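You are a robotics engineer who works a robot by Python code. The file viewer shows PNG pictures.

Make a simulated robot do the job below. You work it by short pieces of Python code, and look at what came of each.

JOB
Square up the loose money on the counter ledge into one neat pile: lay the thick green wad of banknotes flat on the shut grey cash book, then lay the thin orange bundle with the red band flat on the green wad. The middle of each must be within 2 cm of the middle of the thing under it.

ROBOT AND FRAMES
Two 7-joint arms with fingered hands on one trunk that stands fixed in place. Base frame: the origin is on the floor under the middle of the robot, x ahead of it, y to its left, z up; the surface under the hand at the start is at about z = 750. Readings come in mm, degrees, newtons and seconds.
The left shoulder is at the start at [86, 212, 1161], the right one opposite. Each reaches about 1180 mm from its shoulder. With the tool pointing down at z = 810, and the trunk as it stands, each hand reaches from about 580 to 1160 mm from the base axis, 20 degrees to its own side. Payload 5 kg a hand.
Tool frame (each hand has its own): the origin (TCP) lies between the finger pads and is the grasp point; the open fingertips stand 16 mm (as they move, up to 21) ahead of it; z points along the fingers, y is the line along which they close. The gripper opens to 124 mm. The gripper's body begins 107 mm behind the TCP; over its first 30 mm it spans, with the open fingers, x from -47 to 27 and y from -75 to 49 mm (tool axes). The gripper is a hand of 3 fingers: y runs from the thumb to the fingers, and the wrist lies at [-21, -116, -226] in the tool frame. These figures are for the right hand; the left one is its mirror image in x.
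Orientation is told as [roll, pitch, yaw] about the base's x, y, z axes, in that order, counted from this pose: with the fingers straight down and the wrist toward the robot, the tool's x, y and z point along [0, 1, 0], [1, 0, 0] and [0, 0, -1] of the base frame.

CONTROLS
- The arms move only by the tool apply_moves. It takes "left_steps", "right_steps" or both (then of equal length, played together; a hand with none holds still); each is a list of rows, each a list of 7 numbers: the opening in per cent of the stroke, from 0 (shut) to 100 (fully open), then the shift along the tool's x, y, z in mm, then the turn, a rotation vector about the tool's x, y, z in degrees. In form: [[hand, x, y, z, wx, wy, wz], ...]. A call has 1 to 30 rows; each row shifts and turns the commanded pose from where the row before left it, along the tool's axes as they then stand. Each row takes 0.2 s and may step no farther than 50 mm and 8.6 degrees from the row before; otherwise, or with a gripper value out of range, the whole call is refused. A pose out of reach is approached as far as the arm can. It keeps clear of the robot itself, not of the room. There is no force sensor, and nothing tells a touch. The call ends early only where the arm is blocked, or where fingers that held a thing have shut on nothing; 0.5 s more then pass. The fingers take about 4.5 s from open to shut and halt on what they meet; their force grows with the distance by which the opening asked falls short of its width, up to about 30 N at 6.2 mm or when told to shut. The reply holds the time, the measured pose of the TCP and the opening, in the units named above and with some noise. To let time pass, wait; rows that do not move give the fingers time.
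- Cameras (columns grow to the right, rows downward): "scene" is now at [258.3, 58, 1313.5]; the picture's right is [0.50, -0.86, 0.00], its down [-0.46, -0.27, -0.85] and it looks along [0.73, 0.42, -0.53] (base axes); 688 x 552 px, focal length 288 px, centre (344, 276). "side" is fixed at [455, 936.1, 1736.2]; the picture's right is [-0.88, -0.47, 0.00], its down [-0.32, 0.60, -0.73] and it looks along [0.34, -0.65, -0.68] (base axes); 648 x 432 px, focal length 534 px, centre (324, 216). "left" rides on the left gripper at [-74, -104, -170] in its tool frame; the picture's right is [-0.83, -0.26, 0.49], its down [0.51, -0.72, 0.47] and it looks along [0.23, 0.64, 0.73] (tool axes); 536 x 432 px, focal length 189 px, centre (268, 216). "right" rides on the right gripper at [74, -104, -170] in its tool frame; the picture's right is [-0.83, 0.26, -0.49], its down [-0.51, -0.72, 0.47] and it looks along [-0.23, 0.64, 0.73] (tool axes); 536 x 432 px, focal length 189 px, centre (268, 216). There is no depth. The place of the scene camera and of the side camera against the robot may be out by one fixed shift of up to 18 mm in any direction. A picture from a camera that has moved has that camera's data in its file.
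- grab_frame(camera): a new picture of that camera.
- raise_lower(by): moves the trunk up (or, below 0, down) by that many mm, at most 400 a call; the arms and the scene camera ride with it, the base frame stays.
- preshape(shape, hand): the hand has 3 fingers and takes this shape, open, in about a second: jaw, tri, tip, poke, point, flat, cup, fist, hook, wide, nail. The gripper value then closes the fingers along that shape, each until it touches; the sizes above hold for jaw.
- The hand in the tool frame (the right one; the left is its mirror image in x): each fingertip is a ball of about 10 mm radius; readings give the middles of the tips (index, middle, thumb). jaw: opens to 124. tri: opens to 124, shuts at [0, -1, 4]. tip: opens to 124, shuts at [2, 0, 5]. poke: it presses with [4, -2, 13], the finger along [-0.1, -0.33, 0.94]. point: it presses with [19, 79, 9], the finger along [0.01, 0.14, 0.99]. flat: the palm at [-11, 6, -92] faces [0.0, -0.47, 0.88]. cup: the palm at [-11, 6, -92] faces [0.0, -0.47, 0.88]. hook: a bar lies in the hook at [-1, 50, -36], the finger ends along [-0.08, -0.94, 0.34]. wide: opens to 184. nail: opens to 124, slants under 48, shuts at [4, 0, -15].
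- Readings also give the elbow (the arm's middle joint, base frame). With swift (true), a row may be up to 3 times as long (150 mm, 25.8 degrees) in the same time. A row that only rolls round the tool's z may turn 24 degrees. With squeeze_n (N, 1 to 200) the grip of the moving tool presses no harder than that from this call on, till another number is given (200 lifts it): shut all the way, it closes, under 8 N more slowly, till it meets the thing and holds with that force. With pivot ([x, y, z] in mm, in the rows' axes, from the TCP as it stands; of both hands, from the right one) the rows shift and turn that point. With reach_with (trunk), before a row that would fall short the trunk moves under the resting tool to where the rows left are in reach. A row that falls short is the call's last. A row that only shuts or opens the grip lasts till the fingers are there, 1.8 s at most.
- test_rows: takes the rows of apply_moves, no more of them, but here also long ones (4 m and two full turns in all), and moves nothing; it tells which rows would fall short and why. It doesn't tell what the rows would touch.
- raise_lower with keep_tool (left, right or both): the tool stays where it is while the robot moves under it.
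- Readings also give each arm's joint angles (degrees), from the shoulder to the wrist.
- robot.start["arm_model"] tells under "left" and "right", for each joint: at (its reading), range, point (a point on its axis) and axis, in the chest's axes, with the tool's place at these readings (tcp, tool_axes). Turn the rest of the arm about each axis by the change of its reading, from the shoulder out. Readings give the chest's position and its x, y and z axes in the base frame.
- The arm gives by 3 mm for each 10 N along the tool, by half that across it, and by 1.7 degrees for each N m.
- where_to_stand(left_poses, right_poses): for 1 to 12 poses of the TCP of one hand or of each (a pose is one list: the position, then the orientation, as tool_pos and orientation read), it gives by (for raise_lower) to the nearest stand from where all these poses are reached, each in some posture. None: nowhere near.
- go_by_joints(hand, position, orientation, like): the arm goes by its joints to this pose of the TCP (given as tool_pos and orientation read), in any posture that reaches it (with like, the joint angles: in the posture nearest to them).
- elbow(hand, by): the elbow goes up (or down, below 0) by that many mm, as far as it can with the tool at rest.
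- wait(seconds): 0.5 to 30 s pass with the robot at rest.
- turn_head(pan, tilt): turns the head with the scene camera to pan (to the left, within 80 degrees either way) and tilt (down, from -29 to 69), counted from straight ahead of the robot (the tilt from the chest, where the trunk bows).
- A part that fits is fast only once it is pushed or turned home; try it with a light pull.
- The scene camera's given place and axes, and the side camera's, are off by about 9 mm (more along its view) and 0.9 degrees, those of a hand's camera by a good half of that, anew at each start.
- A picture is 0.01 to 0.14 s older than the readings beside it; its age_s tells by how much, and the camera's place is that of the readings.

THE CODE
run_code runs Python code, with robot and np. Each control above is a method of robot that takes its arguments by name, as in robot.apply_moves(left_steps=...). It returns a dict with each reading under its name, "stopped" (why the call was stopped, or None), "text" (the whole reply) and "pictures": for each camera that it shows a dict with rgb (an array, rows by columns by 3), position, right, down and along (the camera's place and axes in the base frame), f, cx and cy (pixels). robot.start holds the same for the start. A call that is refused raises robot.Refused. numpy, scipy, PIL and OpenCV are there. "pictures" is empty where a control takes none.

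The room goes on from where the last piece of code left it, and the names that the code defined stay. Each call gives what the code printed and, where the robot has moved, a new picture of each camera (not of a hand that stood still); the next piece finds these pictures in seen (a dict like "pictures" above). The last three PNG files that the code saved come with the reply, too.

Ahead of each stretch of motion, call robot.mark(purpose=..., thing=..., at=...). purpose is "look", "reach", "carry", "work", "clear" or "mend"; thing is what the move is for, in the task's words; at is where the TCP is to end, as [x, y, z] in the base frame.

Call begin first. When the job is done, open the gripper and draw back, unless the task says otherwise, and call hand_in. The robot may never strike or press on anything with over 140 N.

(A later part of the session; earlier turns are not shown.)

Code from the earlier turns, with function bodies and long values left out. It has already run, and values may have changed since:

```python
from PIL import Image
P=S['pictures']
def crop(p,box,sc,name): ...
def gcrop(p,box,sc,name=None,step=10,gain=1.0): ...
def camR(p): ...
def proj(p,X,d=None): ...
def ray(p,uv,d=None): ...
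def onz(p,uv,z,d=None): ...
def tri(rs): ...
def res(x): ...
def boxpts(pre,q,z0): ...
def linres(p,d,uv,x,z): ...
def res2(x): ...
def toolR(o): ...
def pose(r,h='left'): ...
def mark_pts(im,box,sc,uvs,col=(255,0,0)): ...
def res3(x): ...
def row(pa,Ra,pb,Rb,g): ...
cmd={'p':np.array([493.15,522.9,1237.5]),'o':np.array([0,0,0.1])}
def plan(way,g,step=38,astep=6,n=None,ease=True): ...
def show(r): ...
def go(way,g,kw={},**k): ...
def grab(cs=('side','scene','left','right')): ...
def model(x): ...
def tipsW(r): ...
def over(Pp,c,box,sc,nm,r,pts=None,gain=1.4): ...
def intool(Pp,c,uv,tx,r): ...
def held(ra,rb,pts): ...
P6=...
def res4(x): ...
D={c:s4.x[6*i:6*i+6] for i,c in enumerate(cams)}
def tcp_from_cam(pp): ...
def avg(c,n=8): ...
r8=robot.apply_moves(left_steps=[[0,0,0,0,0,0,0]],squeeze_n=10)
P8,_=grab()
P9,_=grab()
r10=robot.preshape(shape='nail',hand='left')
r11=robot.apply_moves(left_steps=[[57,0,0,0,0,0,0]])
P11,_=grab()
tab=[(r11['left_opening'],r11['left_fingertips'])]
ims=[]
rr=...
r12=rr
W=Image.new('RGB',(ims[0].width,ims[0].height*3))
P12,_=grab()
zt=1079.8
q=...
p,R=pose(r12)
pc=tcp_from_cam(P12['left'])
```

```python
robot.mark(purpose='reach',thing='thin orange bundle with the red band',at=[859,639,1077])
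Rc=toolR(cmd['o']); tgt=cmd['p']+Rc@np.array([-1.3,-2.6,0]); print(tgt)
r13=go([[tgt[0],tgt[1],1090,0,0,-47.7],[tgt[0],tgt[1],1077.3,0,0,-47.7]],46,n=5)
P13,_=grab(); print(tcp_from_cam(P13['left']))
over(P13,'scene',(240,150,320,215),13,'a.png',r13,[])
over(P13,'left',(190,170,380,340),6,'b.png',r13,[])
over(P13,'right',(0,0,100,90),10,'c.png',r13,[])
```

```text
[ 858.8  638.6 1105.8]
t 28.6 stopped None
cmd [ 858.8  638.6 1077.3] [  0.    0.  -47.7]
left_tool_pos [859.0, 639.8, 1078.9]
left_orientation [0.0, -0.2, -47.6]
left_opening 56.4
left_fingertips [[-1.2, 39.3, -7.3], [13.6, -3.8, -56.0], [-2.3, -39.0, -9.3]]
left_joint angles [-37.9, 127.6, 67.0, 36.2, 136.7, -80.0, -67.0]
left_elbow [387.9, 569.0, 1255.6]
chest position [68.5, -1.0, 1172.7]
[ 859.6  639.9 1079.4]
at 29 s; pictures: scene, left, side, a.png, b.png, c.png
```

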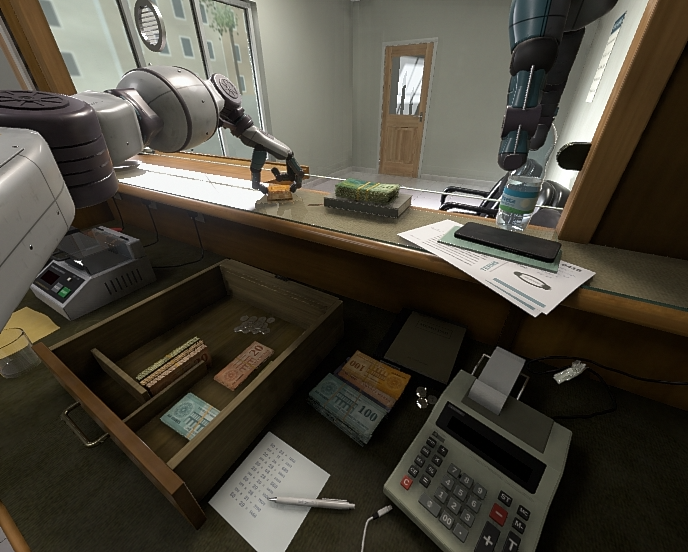

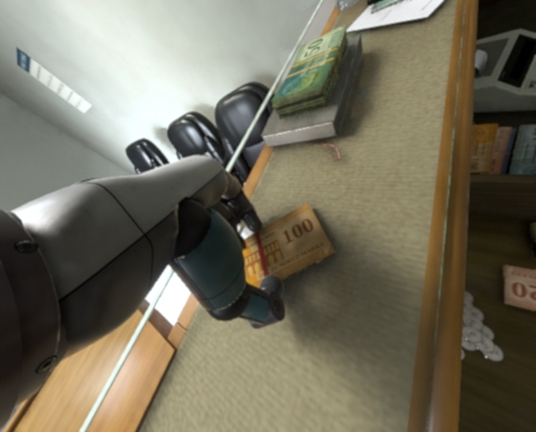

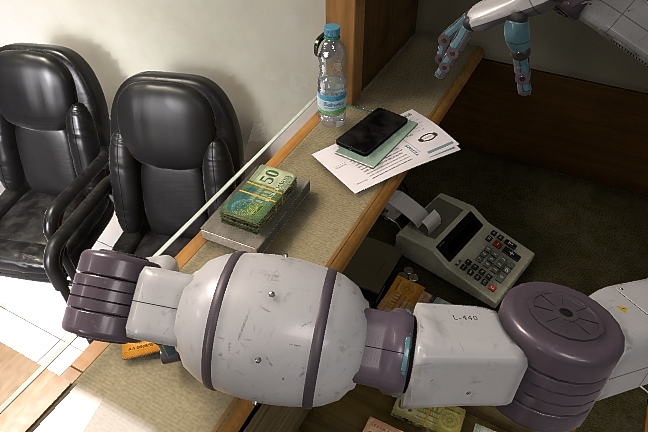

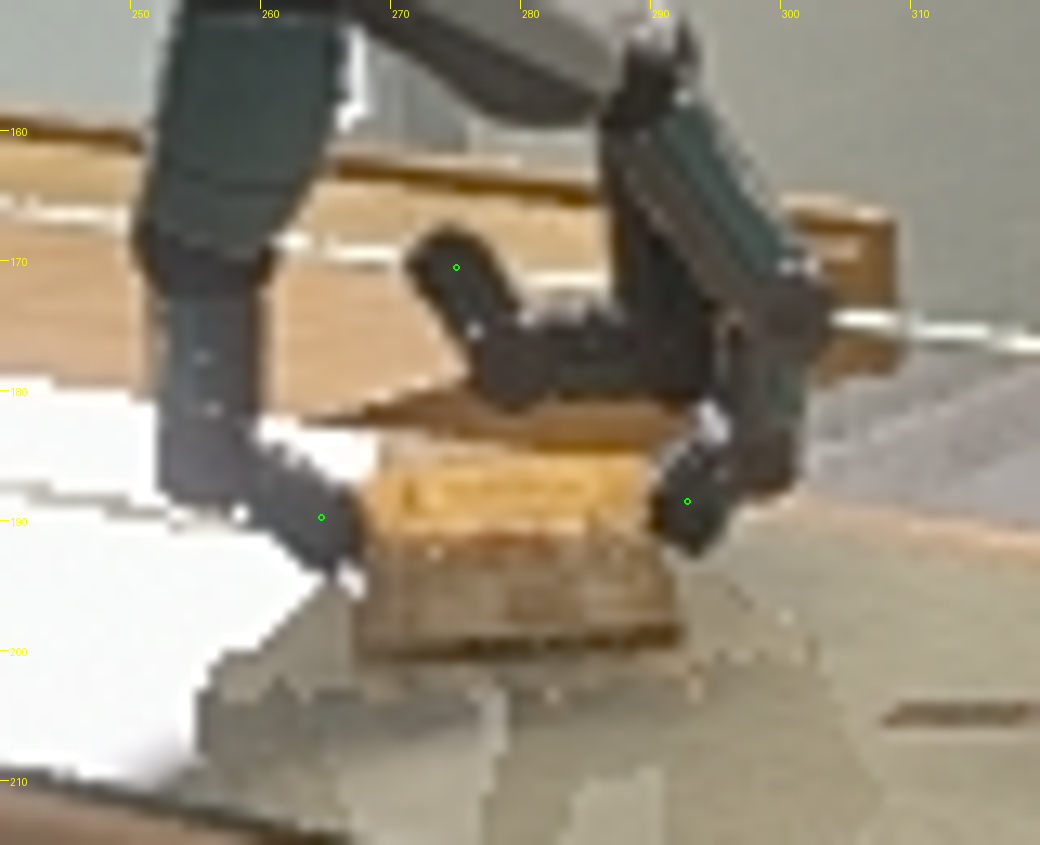

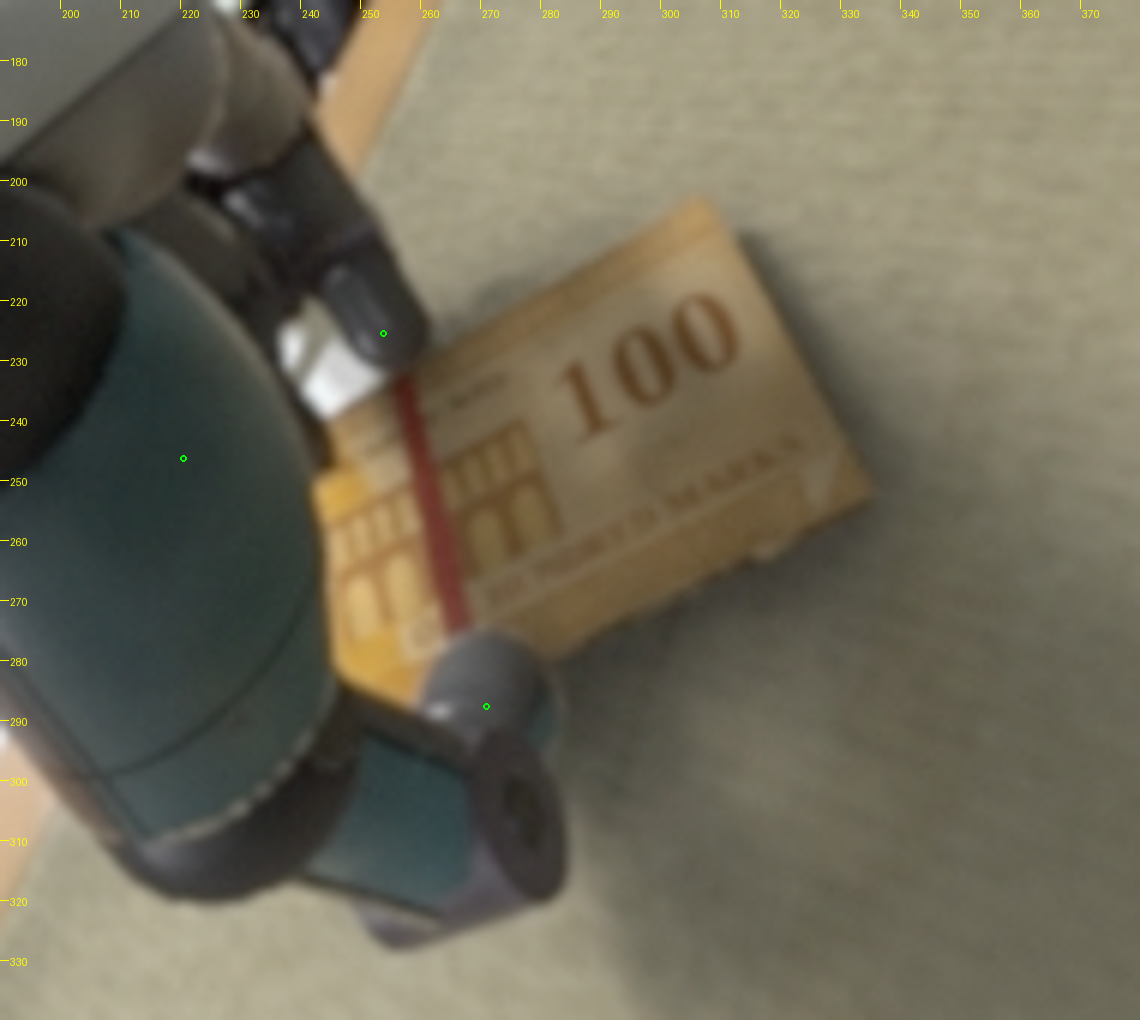

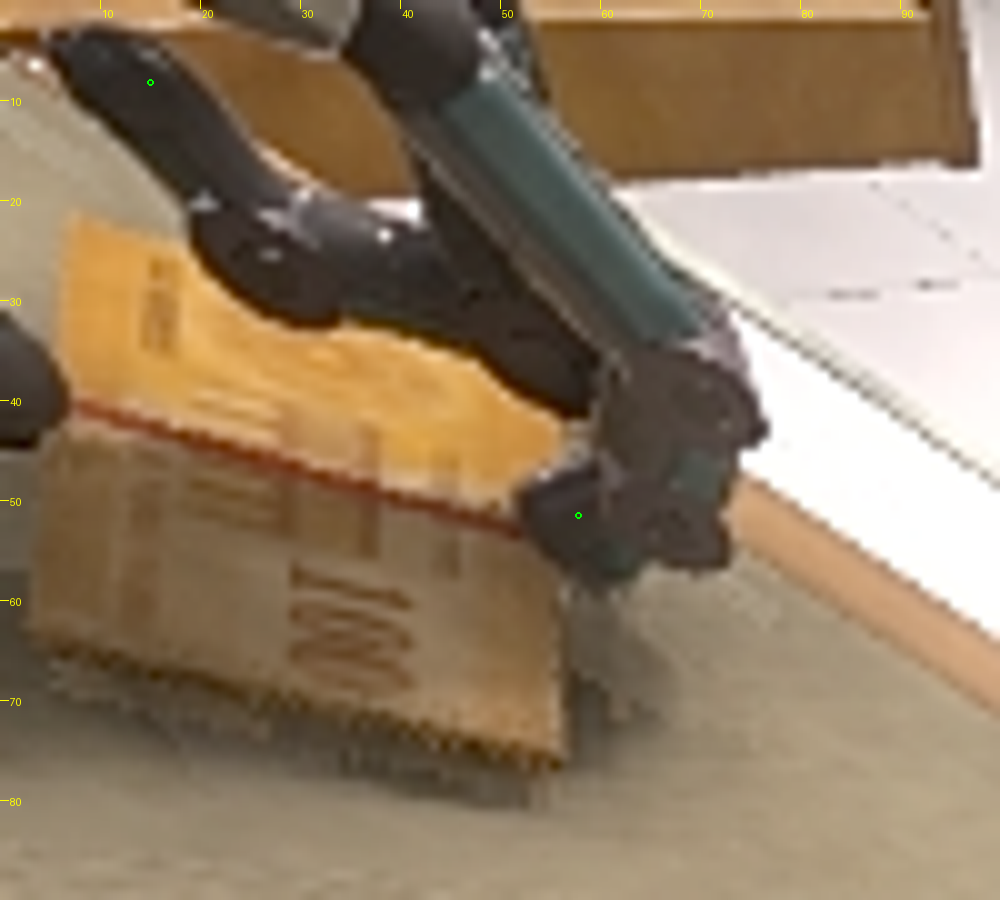

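```python
r14=robot.apply_moves(left_steps=[[0,0,0,1.6,0,0,0],[0,0,0,0,0,0,0]],squeeze_n=6); cmd['p'][2]-=1.6; show(r14)
P14,_=grab(); print(tcp_from_cam(P14['left']))
over(P14,'scene',(240,150,320,215),13,'a.png',r14,[])
over(P14,'left',(190,170,380,340),6,'b.png',r14,[])
over(P14,'right',(0,0,100,90),10,'c.png',r14,[])
```

```text
t 29.4 stopped None
cmd [ 858.8  638.6 1075.7] [  0.    0.  -47.7]
left_tool_pos [858.7, 639.4, 1078.7]
left_orientation [0.0, -0.2, -47.5]
left_opening 55.3
left_fingertips [[-1.8, 36.7, -8.1], [12.3, -5.5, -64.0], [-2.0, -37.9, -10.2]]
left_joint angles [-37.9, 127.4, 67.0, 36.6, 136.7, -79.8, -66.8]
left_elbow [390.9, 569.4, 1255.1]
chest position [68.4, -1.1, 1172.7]
[ 859.3  639.5 1079.3]
at 29 s; pictures: scene, side, a.png, b.png, c.png
```

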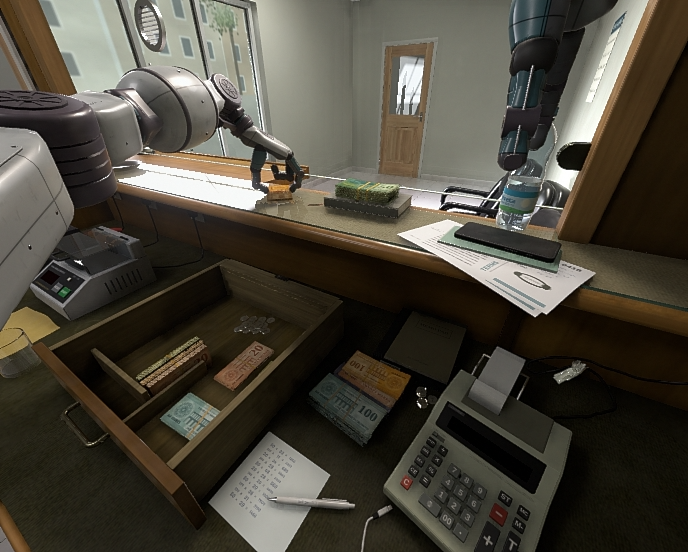

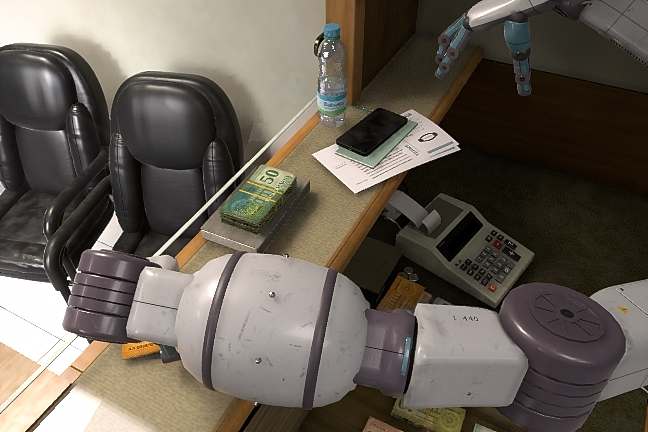

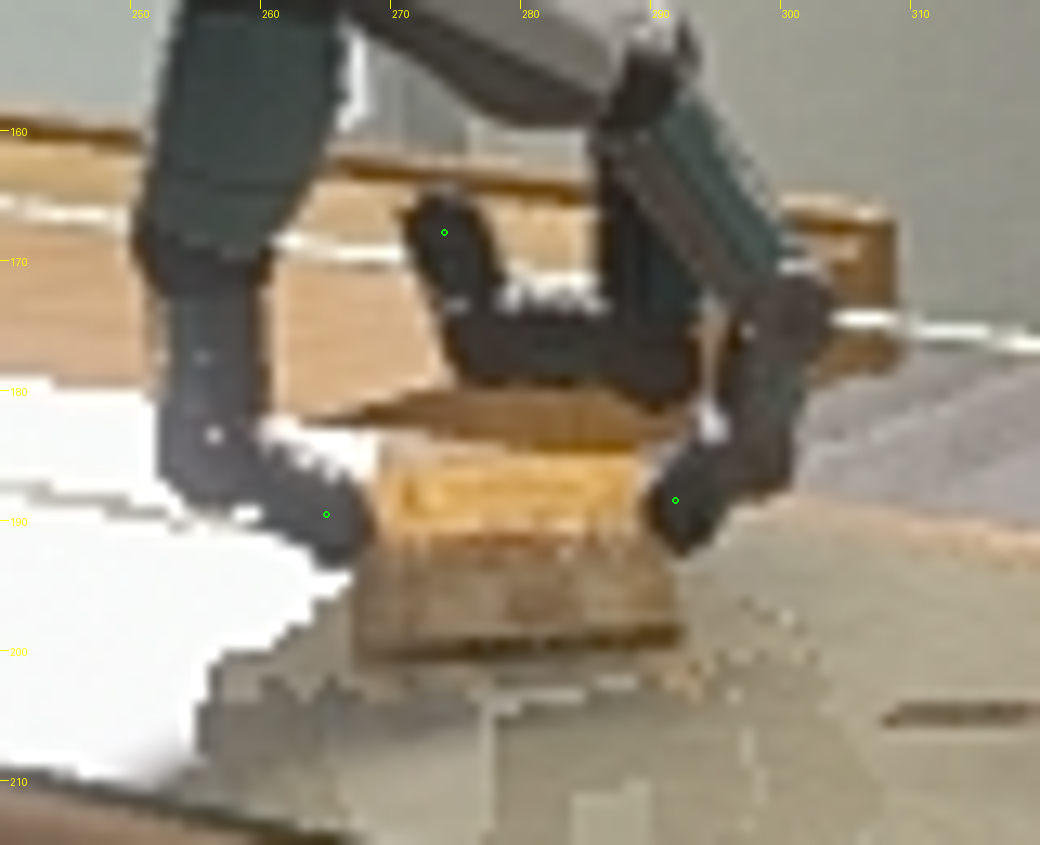

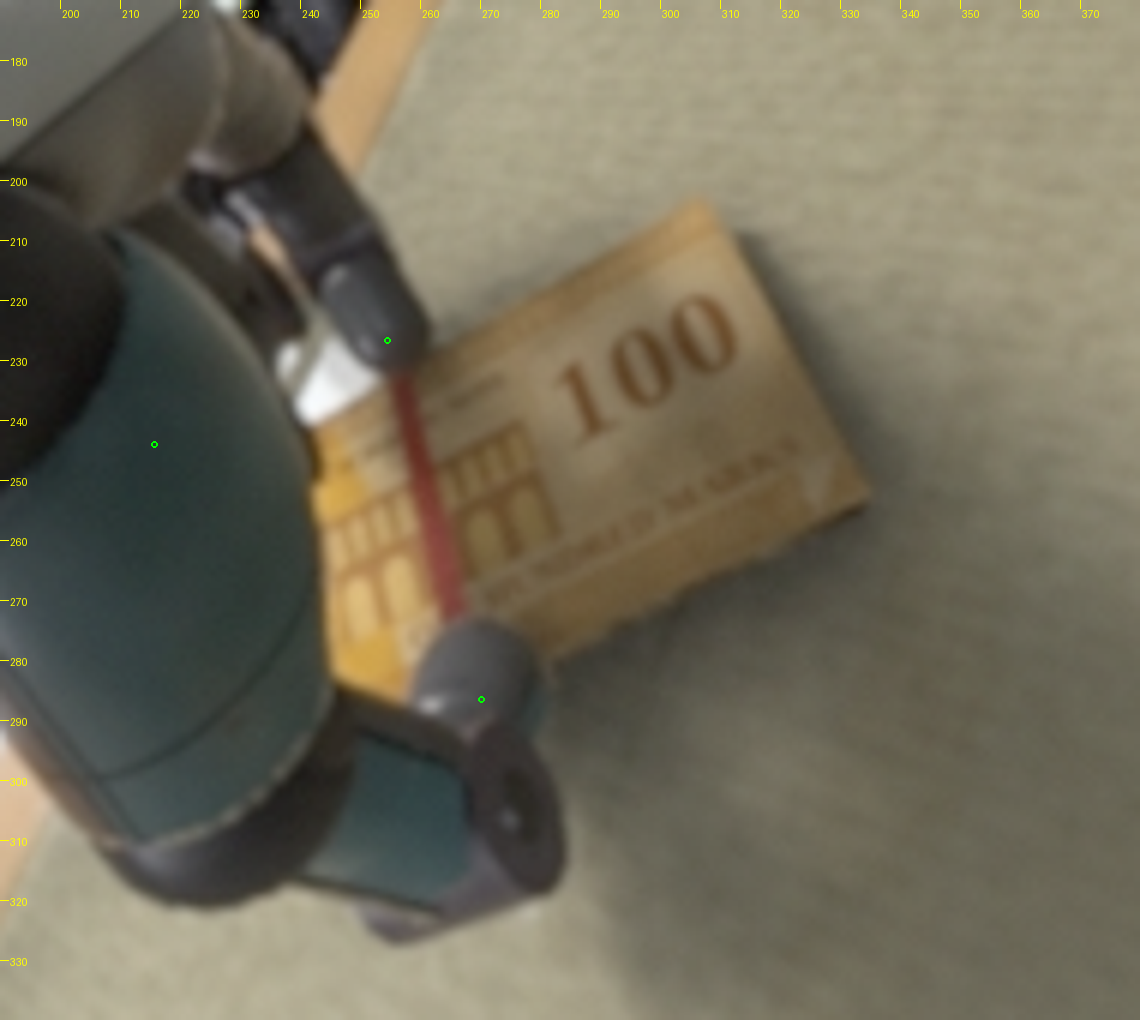

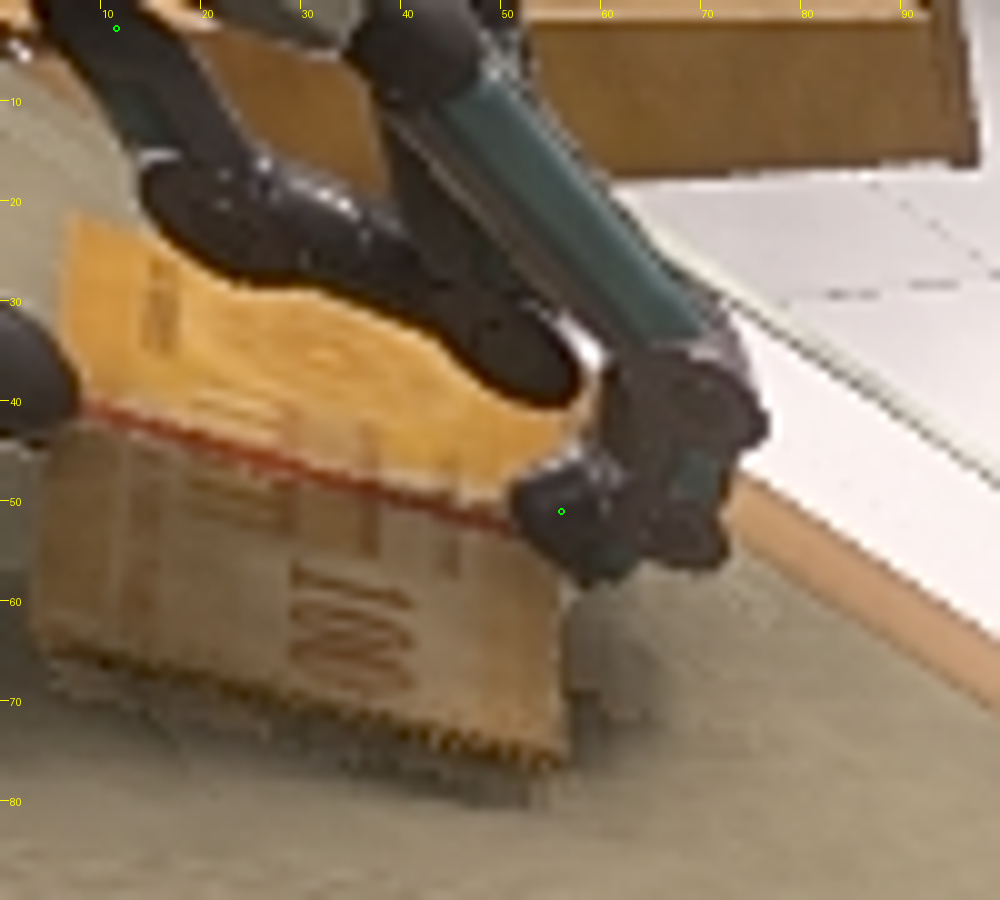

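```python
robot.mark(purpose='carry',thing='thin orange bundle with the red band',at=[871,370,1131])
r15=robot.apply_moves(left_steps=[[0,0,0,-1,0,0,0],[0,0,0,-0.9,0,0,0],[0,0,0,-0.8,0,0,0]]); cmd['p'][2]+=2.7; show(r15)
P15,_=grab(); print(tcp_from_cam(P15['left']))
over(P15,'scene',(240,150,320,215),13,'a.png',r15,[])
over(P15,'right',(0,0,100,90),10,'c.png',r15,[])
```

```text
t 30.6 stopped None
cmd [ 858.8  638.6 1078.4] [  0.    0.  -47.7]
left_tool_pos [859.1, 640.2, 1079.2]
left_orientation [-0.1, -0.3, -47.6]
left_opening 55.4
left_fingertips [[-1.8, 36.7, -8.1], [12.6, -2.7, -69.7], [-2.6, -37.3, -11.0]]
left_joint angles [-38.0, 127.7, 67.0, 36.0, 136.8, -80.2, -67.1]
left_elbow [388.1, 568.1, 1255.4]
chest position [68.6, -1.0, 1172.7]
[ 859.   639.2 1079.1]
at 31 s; pictures: scene, side, a.png, c.png
```

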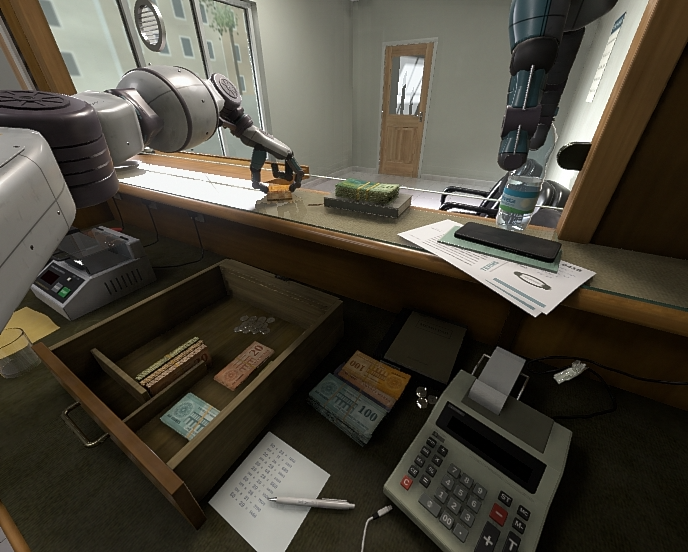

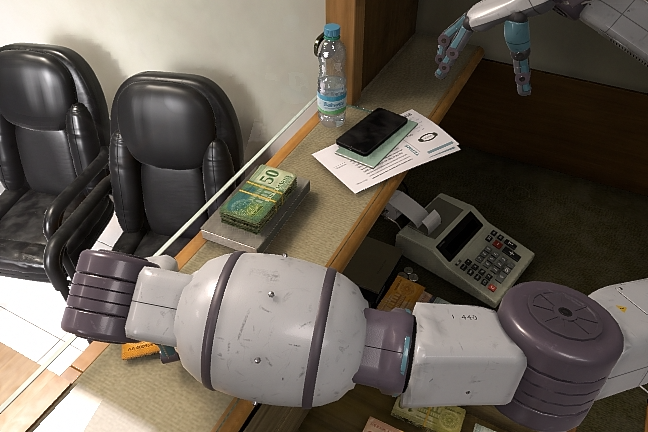

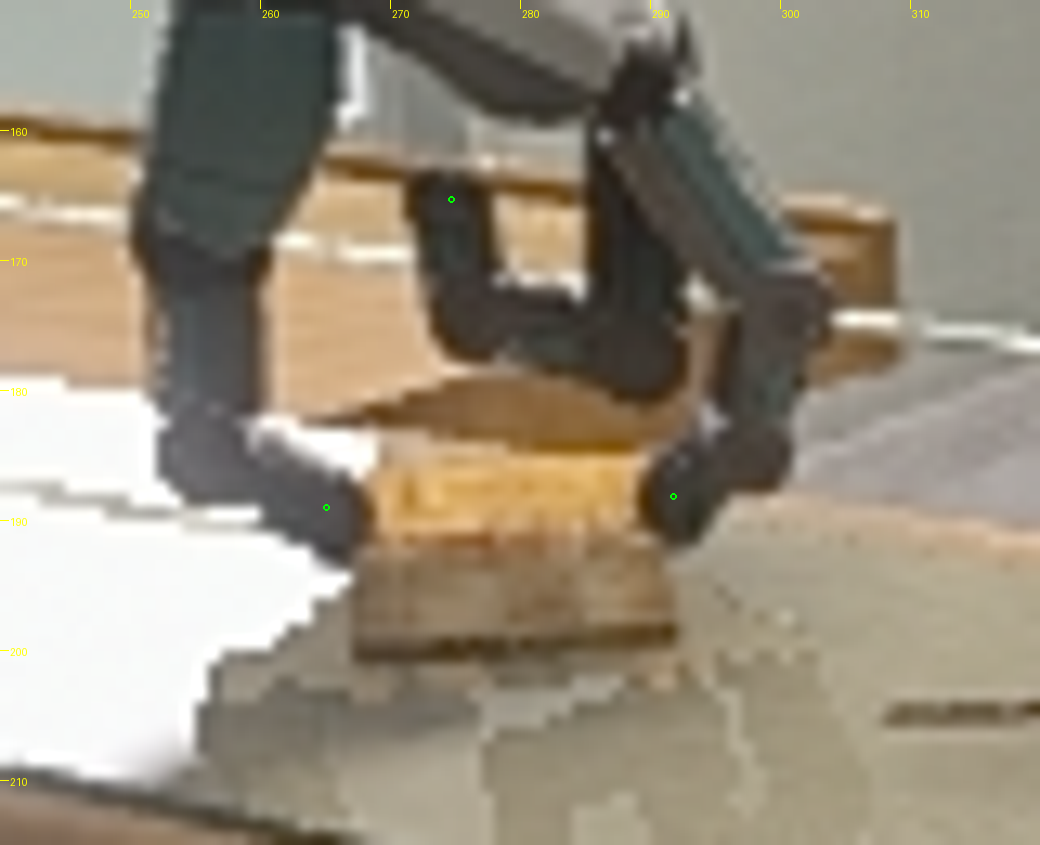

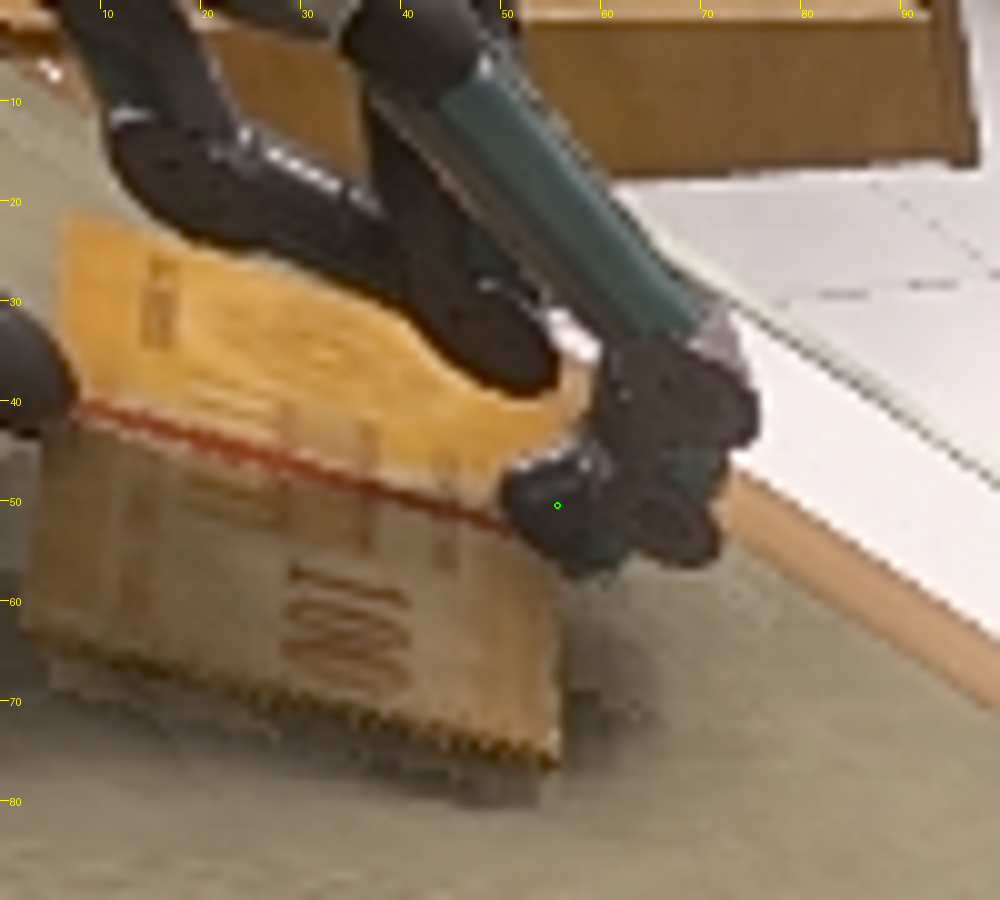

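```python
dz=[1,1.5,3,6,8]
r16=robot.apply_moves(left_steps=[[0,0,0,-d,0,0,0] for d in dz]); cmd['p'][2]+=sum(dz); show(r16)
P16,_=grab(); print(tcp_from_cam(P16['left']))
over(P16,'scene',(240,145,320,210),13,'a.png',r16,[])
over(P16,'left',(190,170,380,340),6,'b.png',r16,[])
over(P16,'right',(0,0,100,90),10,'c.png',r16,[])
```

```text
t 32.0 stopped None
cmd [ 858.8  638.6 1097.9] [  0.    0.  -47.7]
left_tool_pos [858.8, 637.9, 1099.3]
left_orientation [-0.1, 0.0, -47.6]
left_opening 55.0
left_fingertips [[-2.3, 33.0, -8.5], [12.1, -2.3, -70.8], [-2.1, -32.8, -11.7]]
left_joint angles [-36.8, 128.6, 67.0, 34.5, 136.5, -81.8, -66.8]
left_elbow [396.4, 563.9, 1265.9]
chest position [68.7, -0.6, 1172.7]
[ 859.6  639.1 1098.9]
at 34 s; pictures: scene, left, side, a.png, b.png, c.png
```

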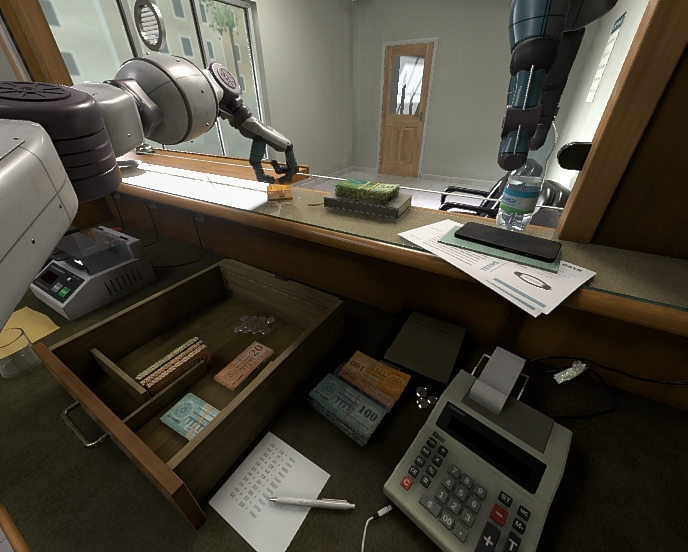

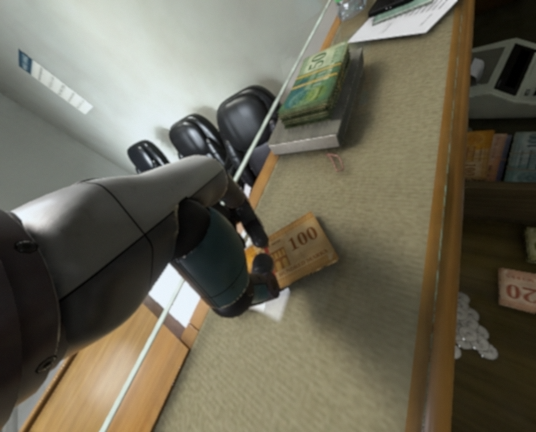

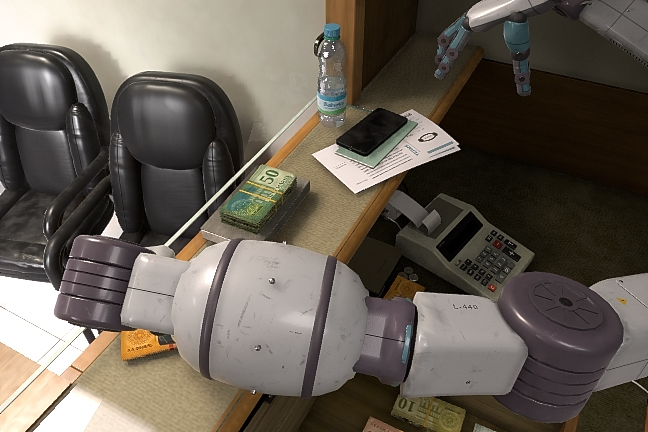

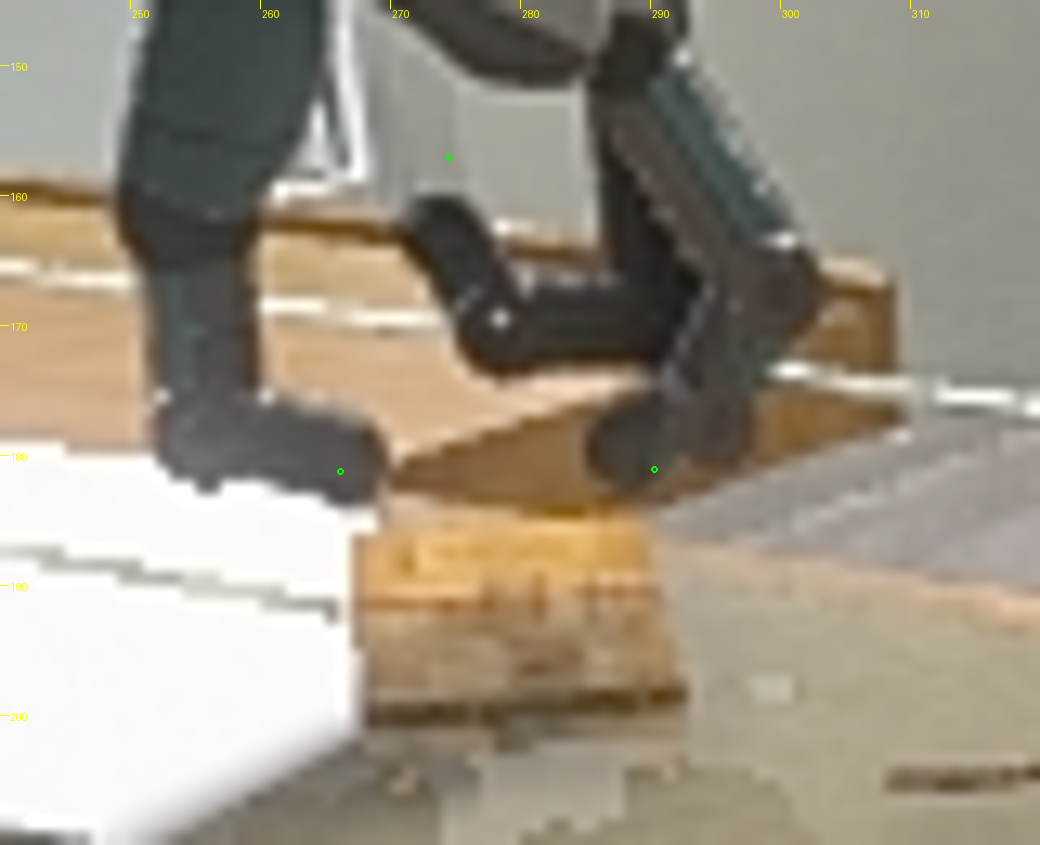

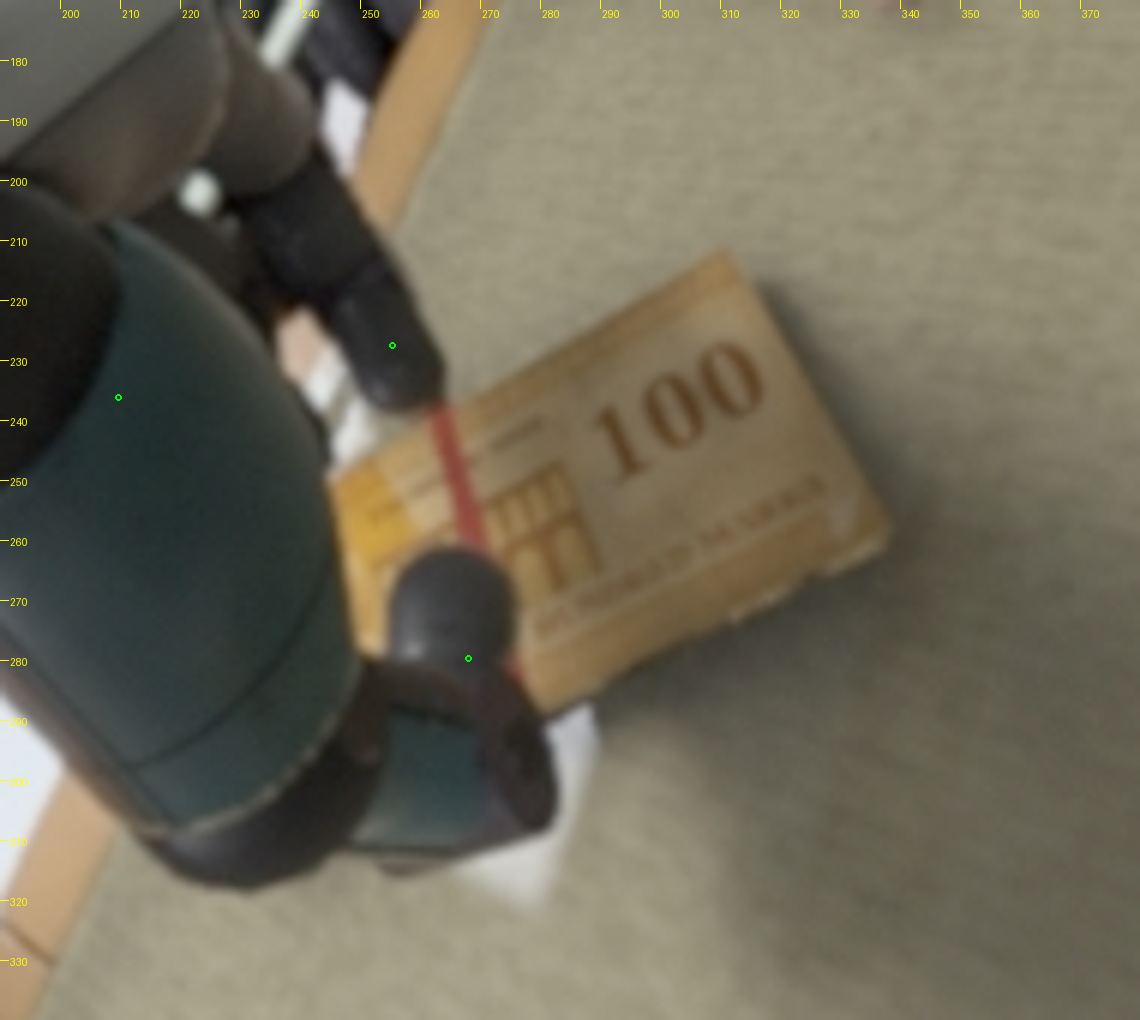

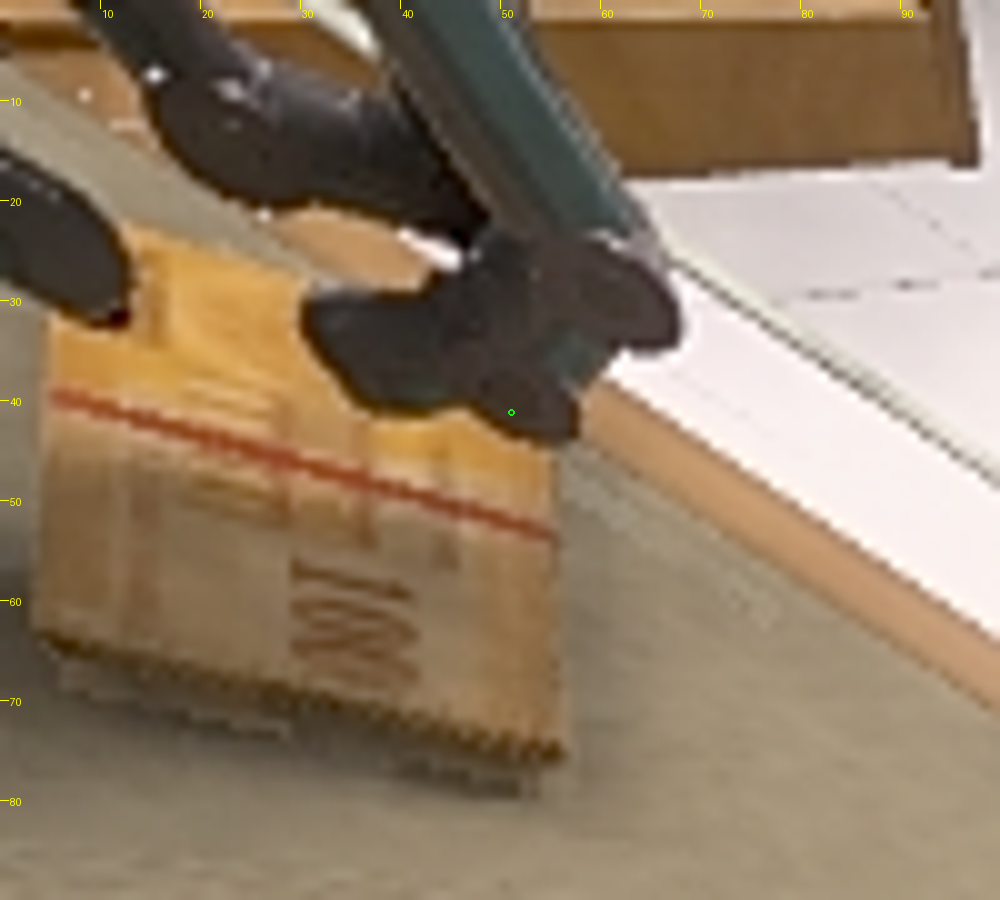

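```python
print({c:v['age_s'] for c,v in r16['pictures'].items()})
over(r16['pictures'],'scene',(240,145,320,210),10,'a.png',r16,[])
gcrop(P['side'],(190,300,330,432),8,'b.png',gain=1.5)
gcrop(P16['left'],(380,130,520,432),4,'c.png',gain=1.5)
```

```text
{}
Traceback (most recent call last):
  File "code31", line 3, in <module>
    over(r16['pictures'],'scene',(240,145,320,210),10,'a.png',r16,[])
    ~~~~^^^^^^^^^^^^^^^^^^^^^^^^^^^^^^^^^^^^^^^^^^^^^^^^^^^^^^^^^^^^^
  File "code12", line 13, in over
    im=gcrop(Pp[c],box,sc,gain=gain)
             ~~^^^
KeyError: 'scene'
at 34 s; pictures: none, as the robot has not moved
```

```python
gcrop(P['side'],(190,300,330,432),8,'a.png',gain=1.5)
gcrop(P16['left'],(380,130,520,432),4,'b.png',gain=1.5)
gcrop(P6['scene'],(150,170,400,270),6,'c.png',gain=1.5)
```

```text
at 34 s; pictures: a.png, b.png, c.png
```

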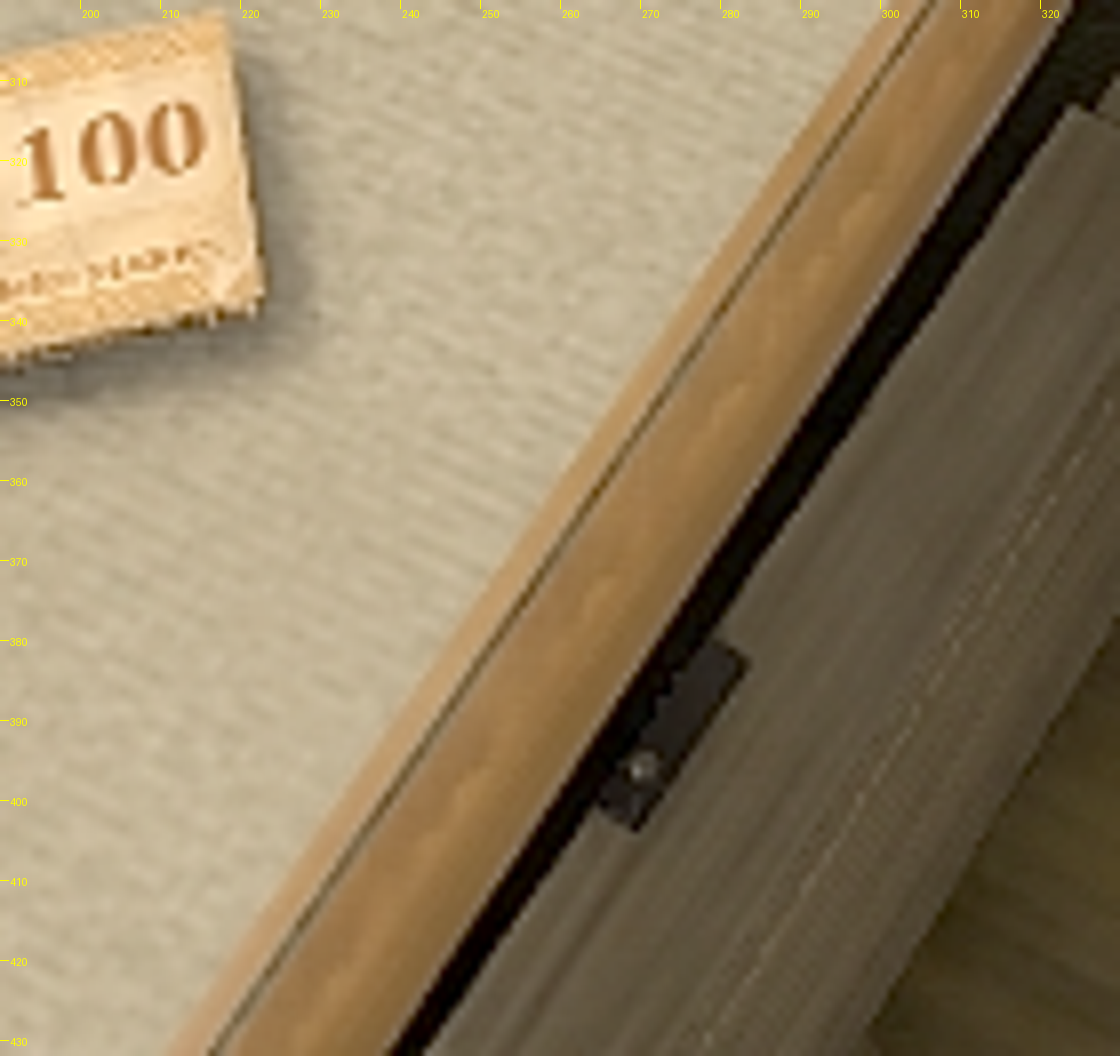

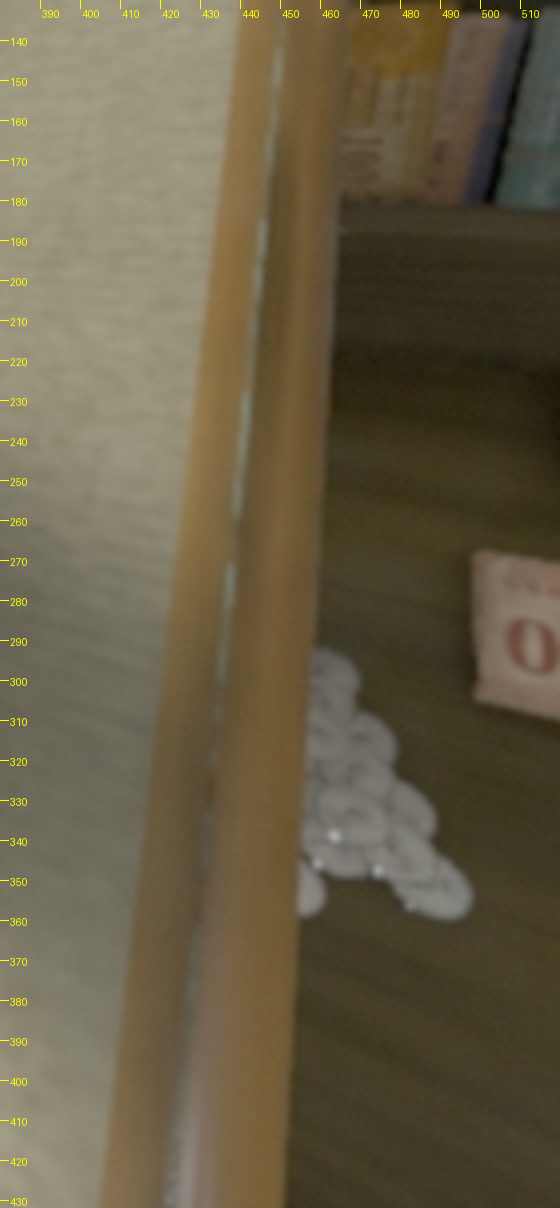

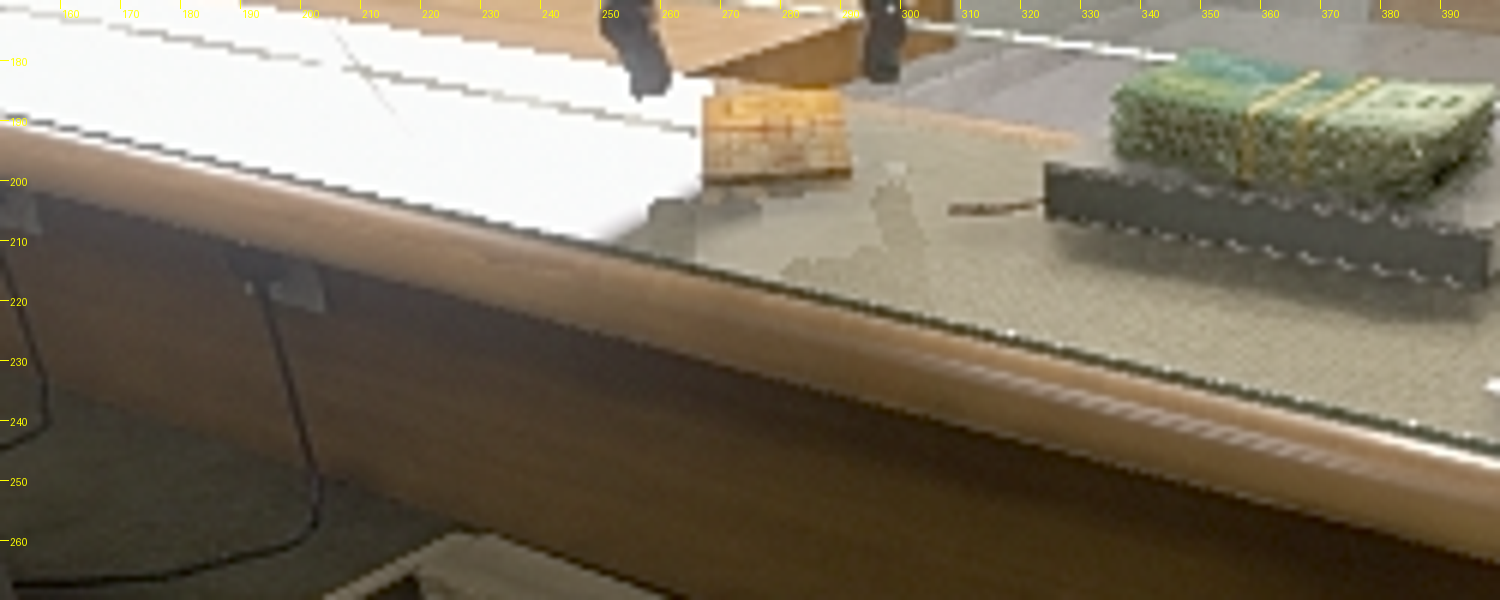

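```python
L={'cloth':[(P,'side',(301,300)),(P,'side',(210,432)),(P16,'left',(440,130)),(P16,'left',(405,432))],
'glass':[(P,'side',(306.5,300)),(P,'side',(216.3,432)),(P16,'left',(450,140)),(P16,'left',(422,432)),(P6,'scene',(300,219.3)),(P6,'scene',(300,221.2)),(P,'right',(90,152.5))],
'rim':[(P,'side',(324.5,301)),(P,'side',(238.3,432)),(P16,'left',(467,135)),(P16,'left',(451,432)),(P6,'scene',(300,238)),(P,'right',(90,170))]}
for n,l in L.items():
    for Pp,c,uv in l: print(n,c,[round(float(onz(Pp[c],uv,z,D[c])[0]),1) for z in (1076,1070,1060,1050,1040)])
zt=1079.8
q={n:onz(P16['left'],uv,zt,D['left']) for n,uv in dict(FR=(311,211),NR=(338.6,257.5),bandF=(262.8,237),bandN=(279.5,289.3),F2=(245,250)).items()}
print(q)
q2={n:onz(P16['right'],uv,zt,D['right']) for n,uv in dict(FR=(56.8,74.5),NR=(2.8,63),bandF=(55.3,53.5),bandN=(4.8,39.6)).items()}
print(q2)
for qq in (q,q2):
    d=qq['bandF']-qq['FR']+qq['bandN']-qq['NR']; d/=np.linalg.norm(d); print(np.degrees(np.arctan2(d[1],d[0])),(qq['bandF']+qq['bandN'])/2,(qq['FR']+qq['NR'])/2+d*69.5)
```

```text
cloth side [720.2, 722.7, 726.8, 731.0, 735.1]
cloth side [720.1, 722.5, 726.7, 730.8, 734.9]
cloth left [723.5, 723.1, 722.5, 721.9, 721.4]
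cloth left [722.7, 722.3, 721.7, 721.1, 720.4]
glass side [712.7, 715.1, 719.2, 723.2, 727.2]
glass side [713.0, 715.4, 719.5, 723.5, 727.5]
glass left [714.9, 714.2, 713.2, 712.2, 711.2]
glass left [714.8, 714.2, 713.2, 712.1, 711.1]
glass scene [720.6, 733.0, 753.7, 774.4, 795.1]
glass scene [711.3, 723.5, 743.8, 764.1, 784.4]
glass right [712.5, 716.1, 722.2, 728.3, 734.4]
rim side [687.3, 689.5, 693.1, 696.7, 700.4]
rim side [688.5, 690.7, 694.4, 698.0, 701.7]
rim left [702.9, 701.9, 700.3, 698.6, 697.0]
rim left [702.3, 701.3, 699.6, 697.9, 696.3]
rim scene [640.0, 650.4, 667.6, 684.8, 702.0]
rim right [680.8, 683.9, 689.2, 694.4, 699.6]
{'FR': array([ 832.9,  567.8, 1079.8]), 'NR': array([ 787.9,  615.4, 1079.8]), 'bandF': array([ 885.8,  613.3, 1079.8]), 'bandN': array([ 837.3,  664.6, 1079.8]), 'F2': array([ 905. ,  636.3, 1079.8])}
{'FR': array([ 834.3,  569.5, 1079.8]), 'NR': array([ 786.5,  618.3, 1079.8]), 'bandF': array([ 885.5,  618.4, 1079.8]), 'bandN': array([ 840.2,  668.6, 1079.8])}
42.78135462233585 [ 861.6  639.  1079.8] [ 861.4  638.8 1079.8]
43.38409606764459 [ 862.9  643.5 1079.8] [ 860.9  641.6 1079.8]
at 34 s; pictures: none, as the robot has not moved
```

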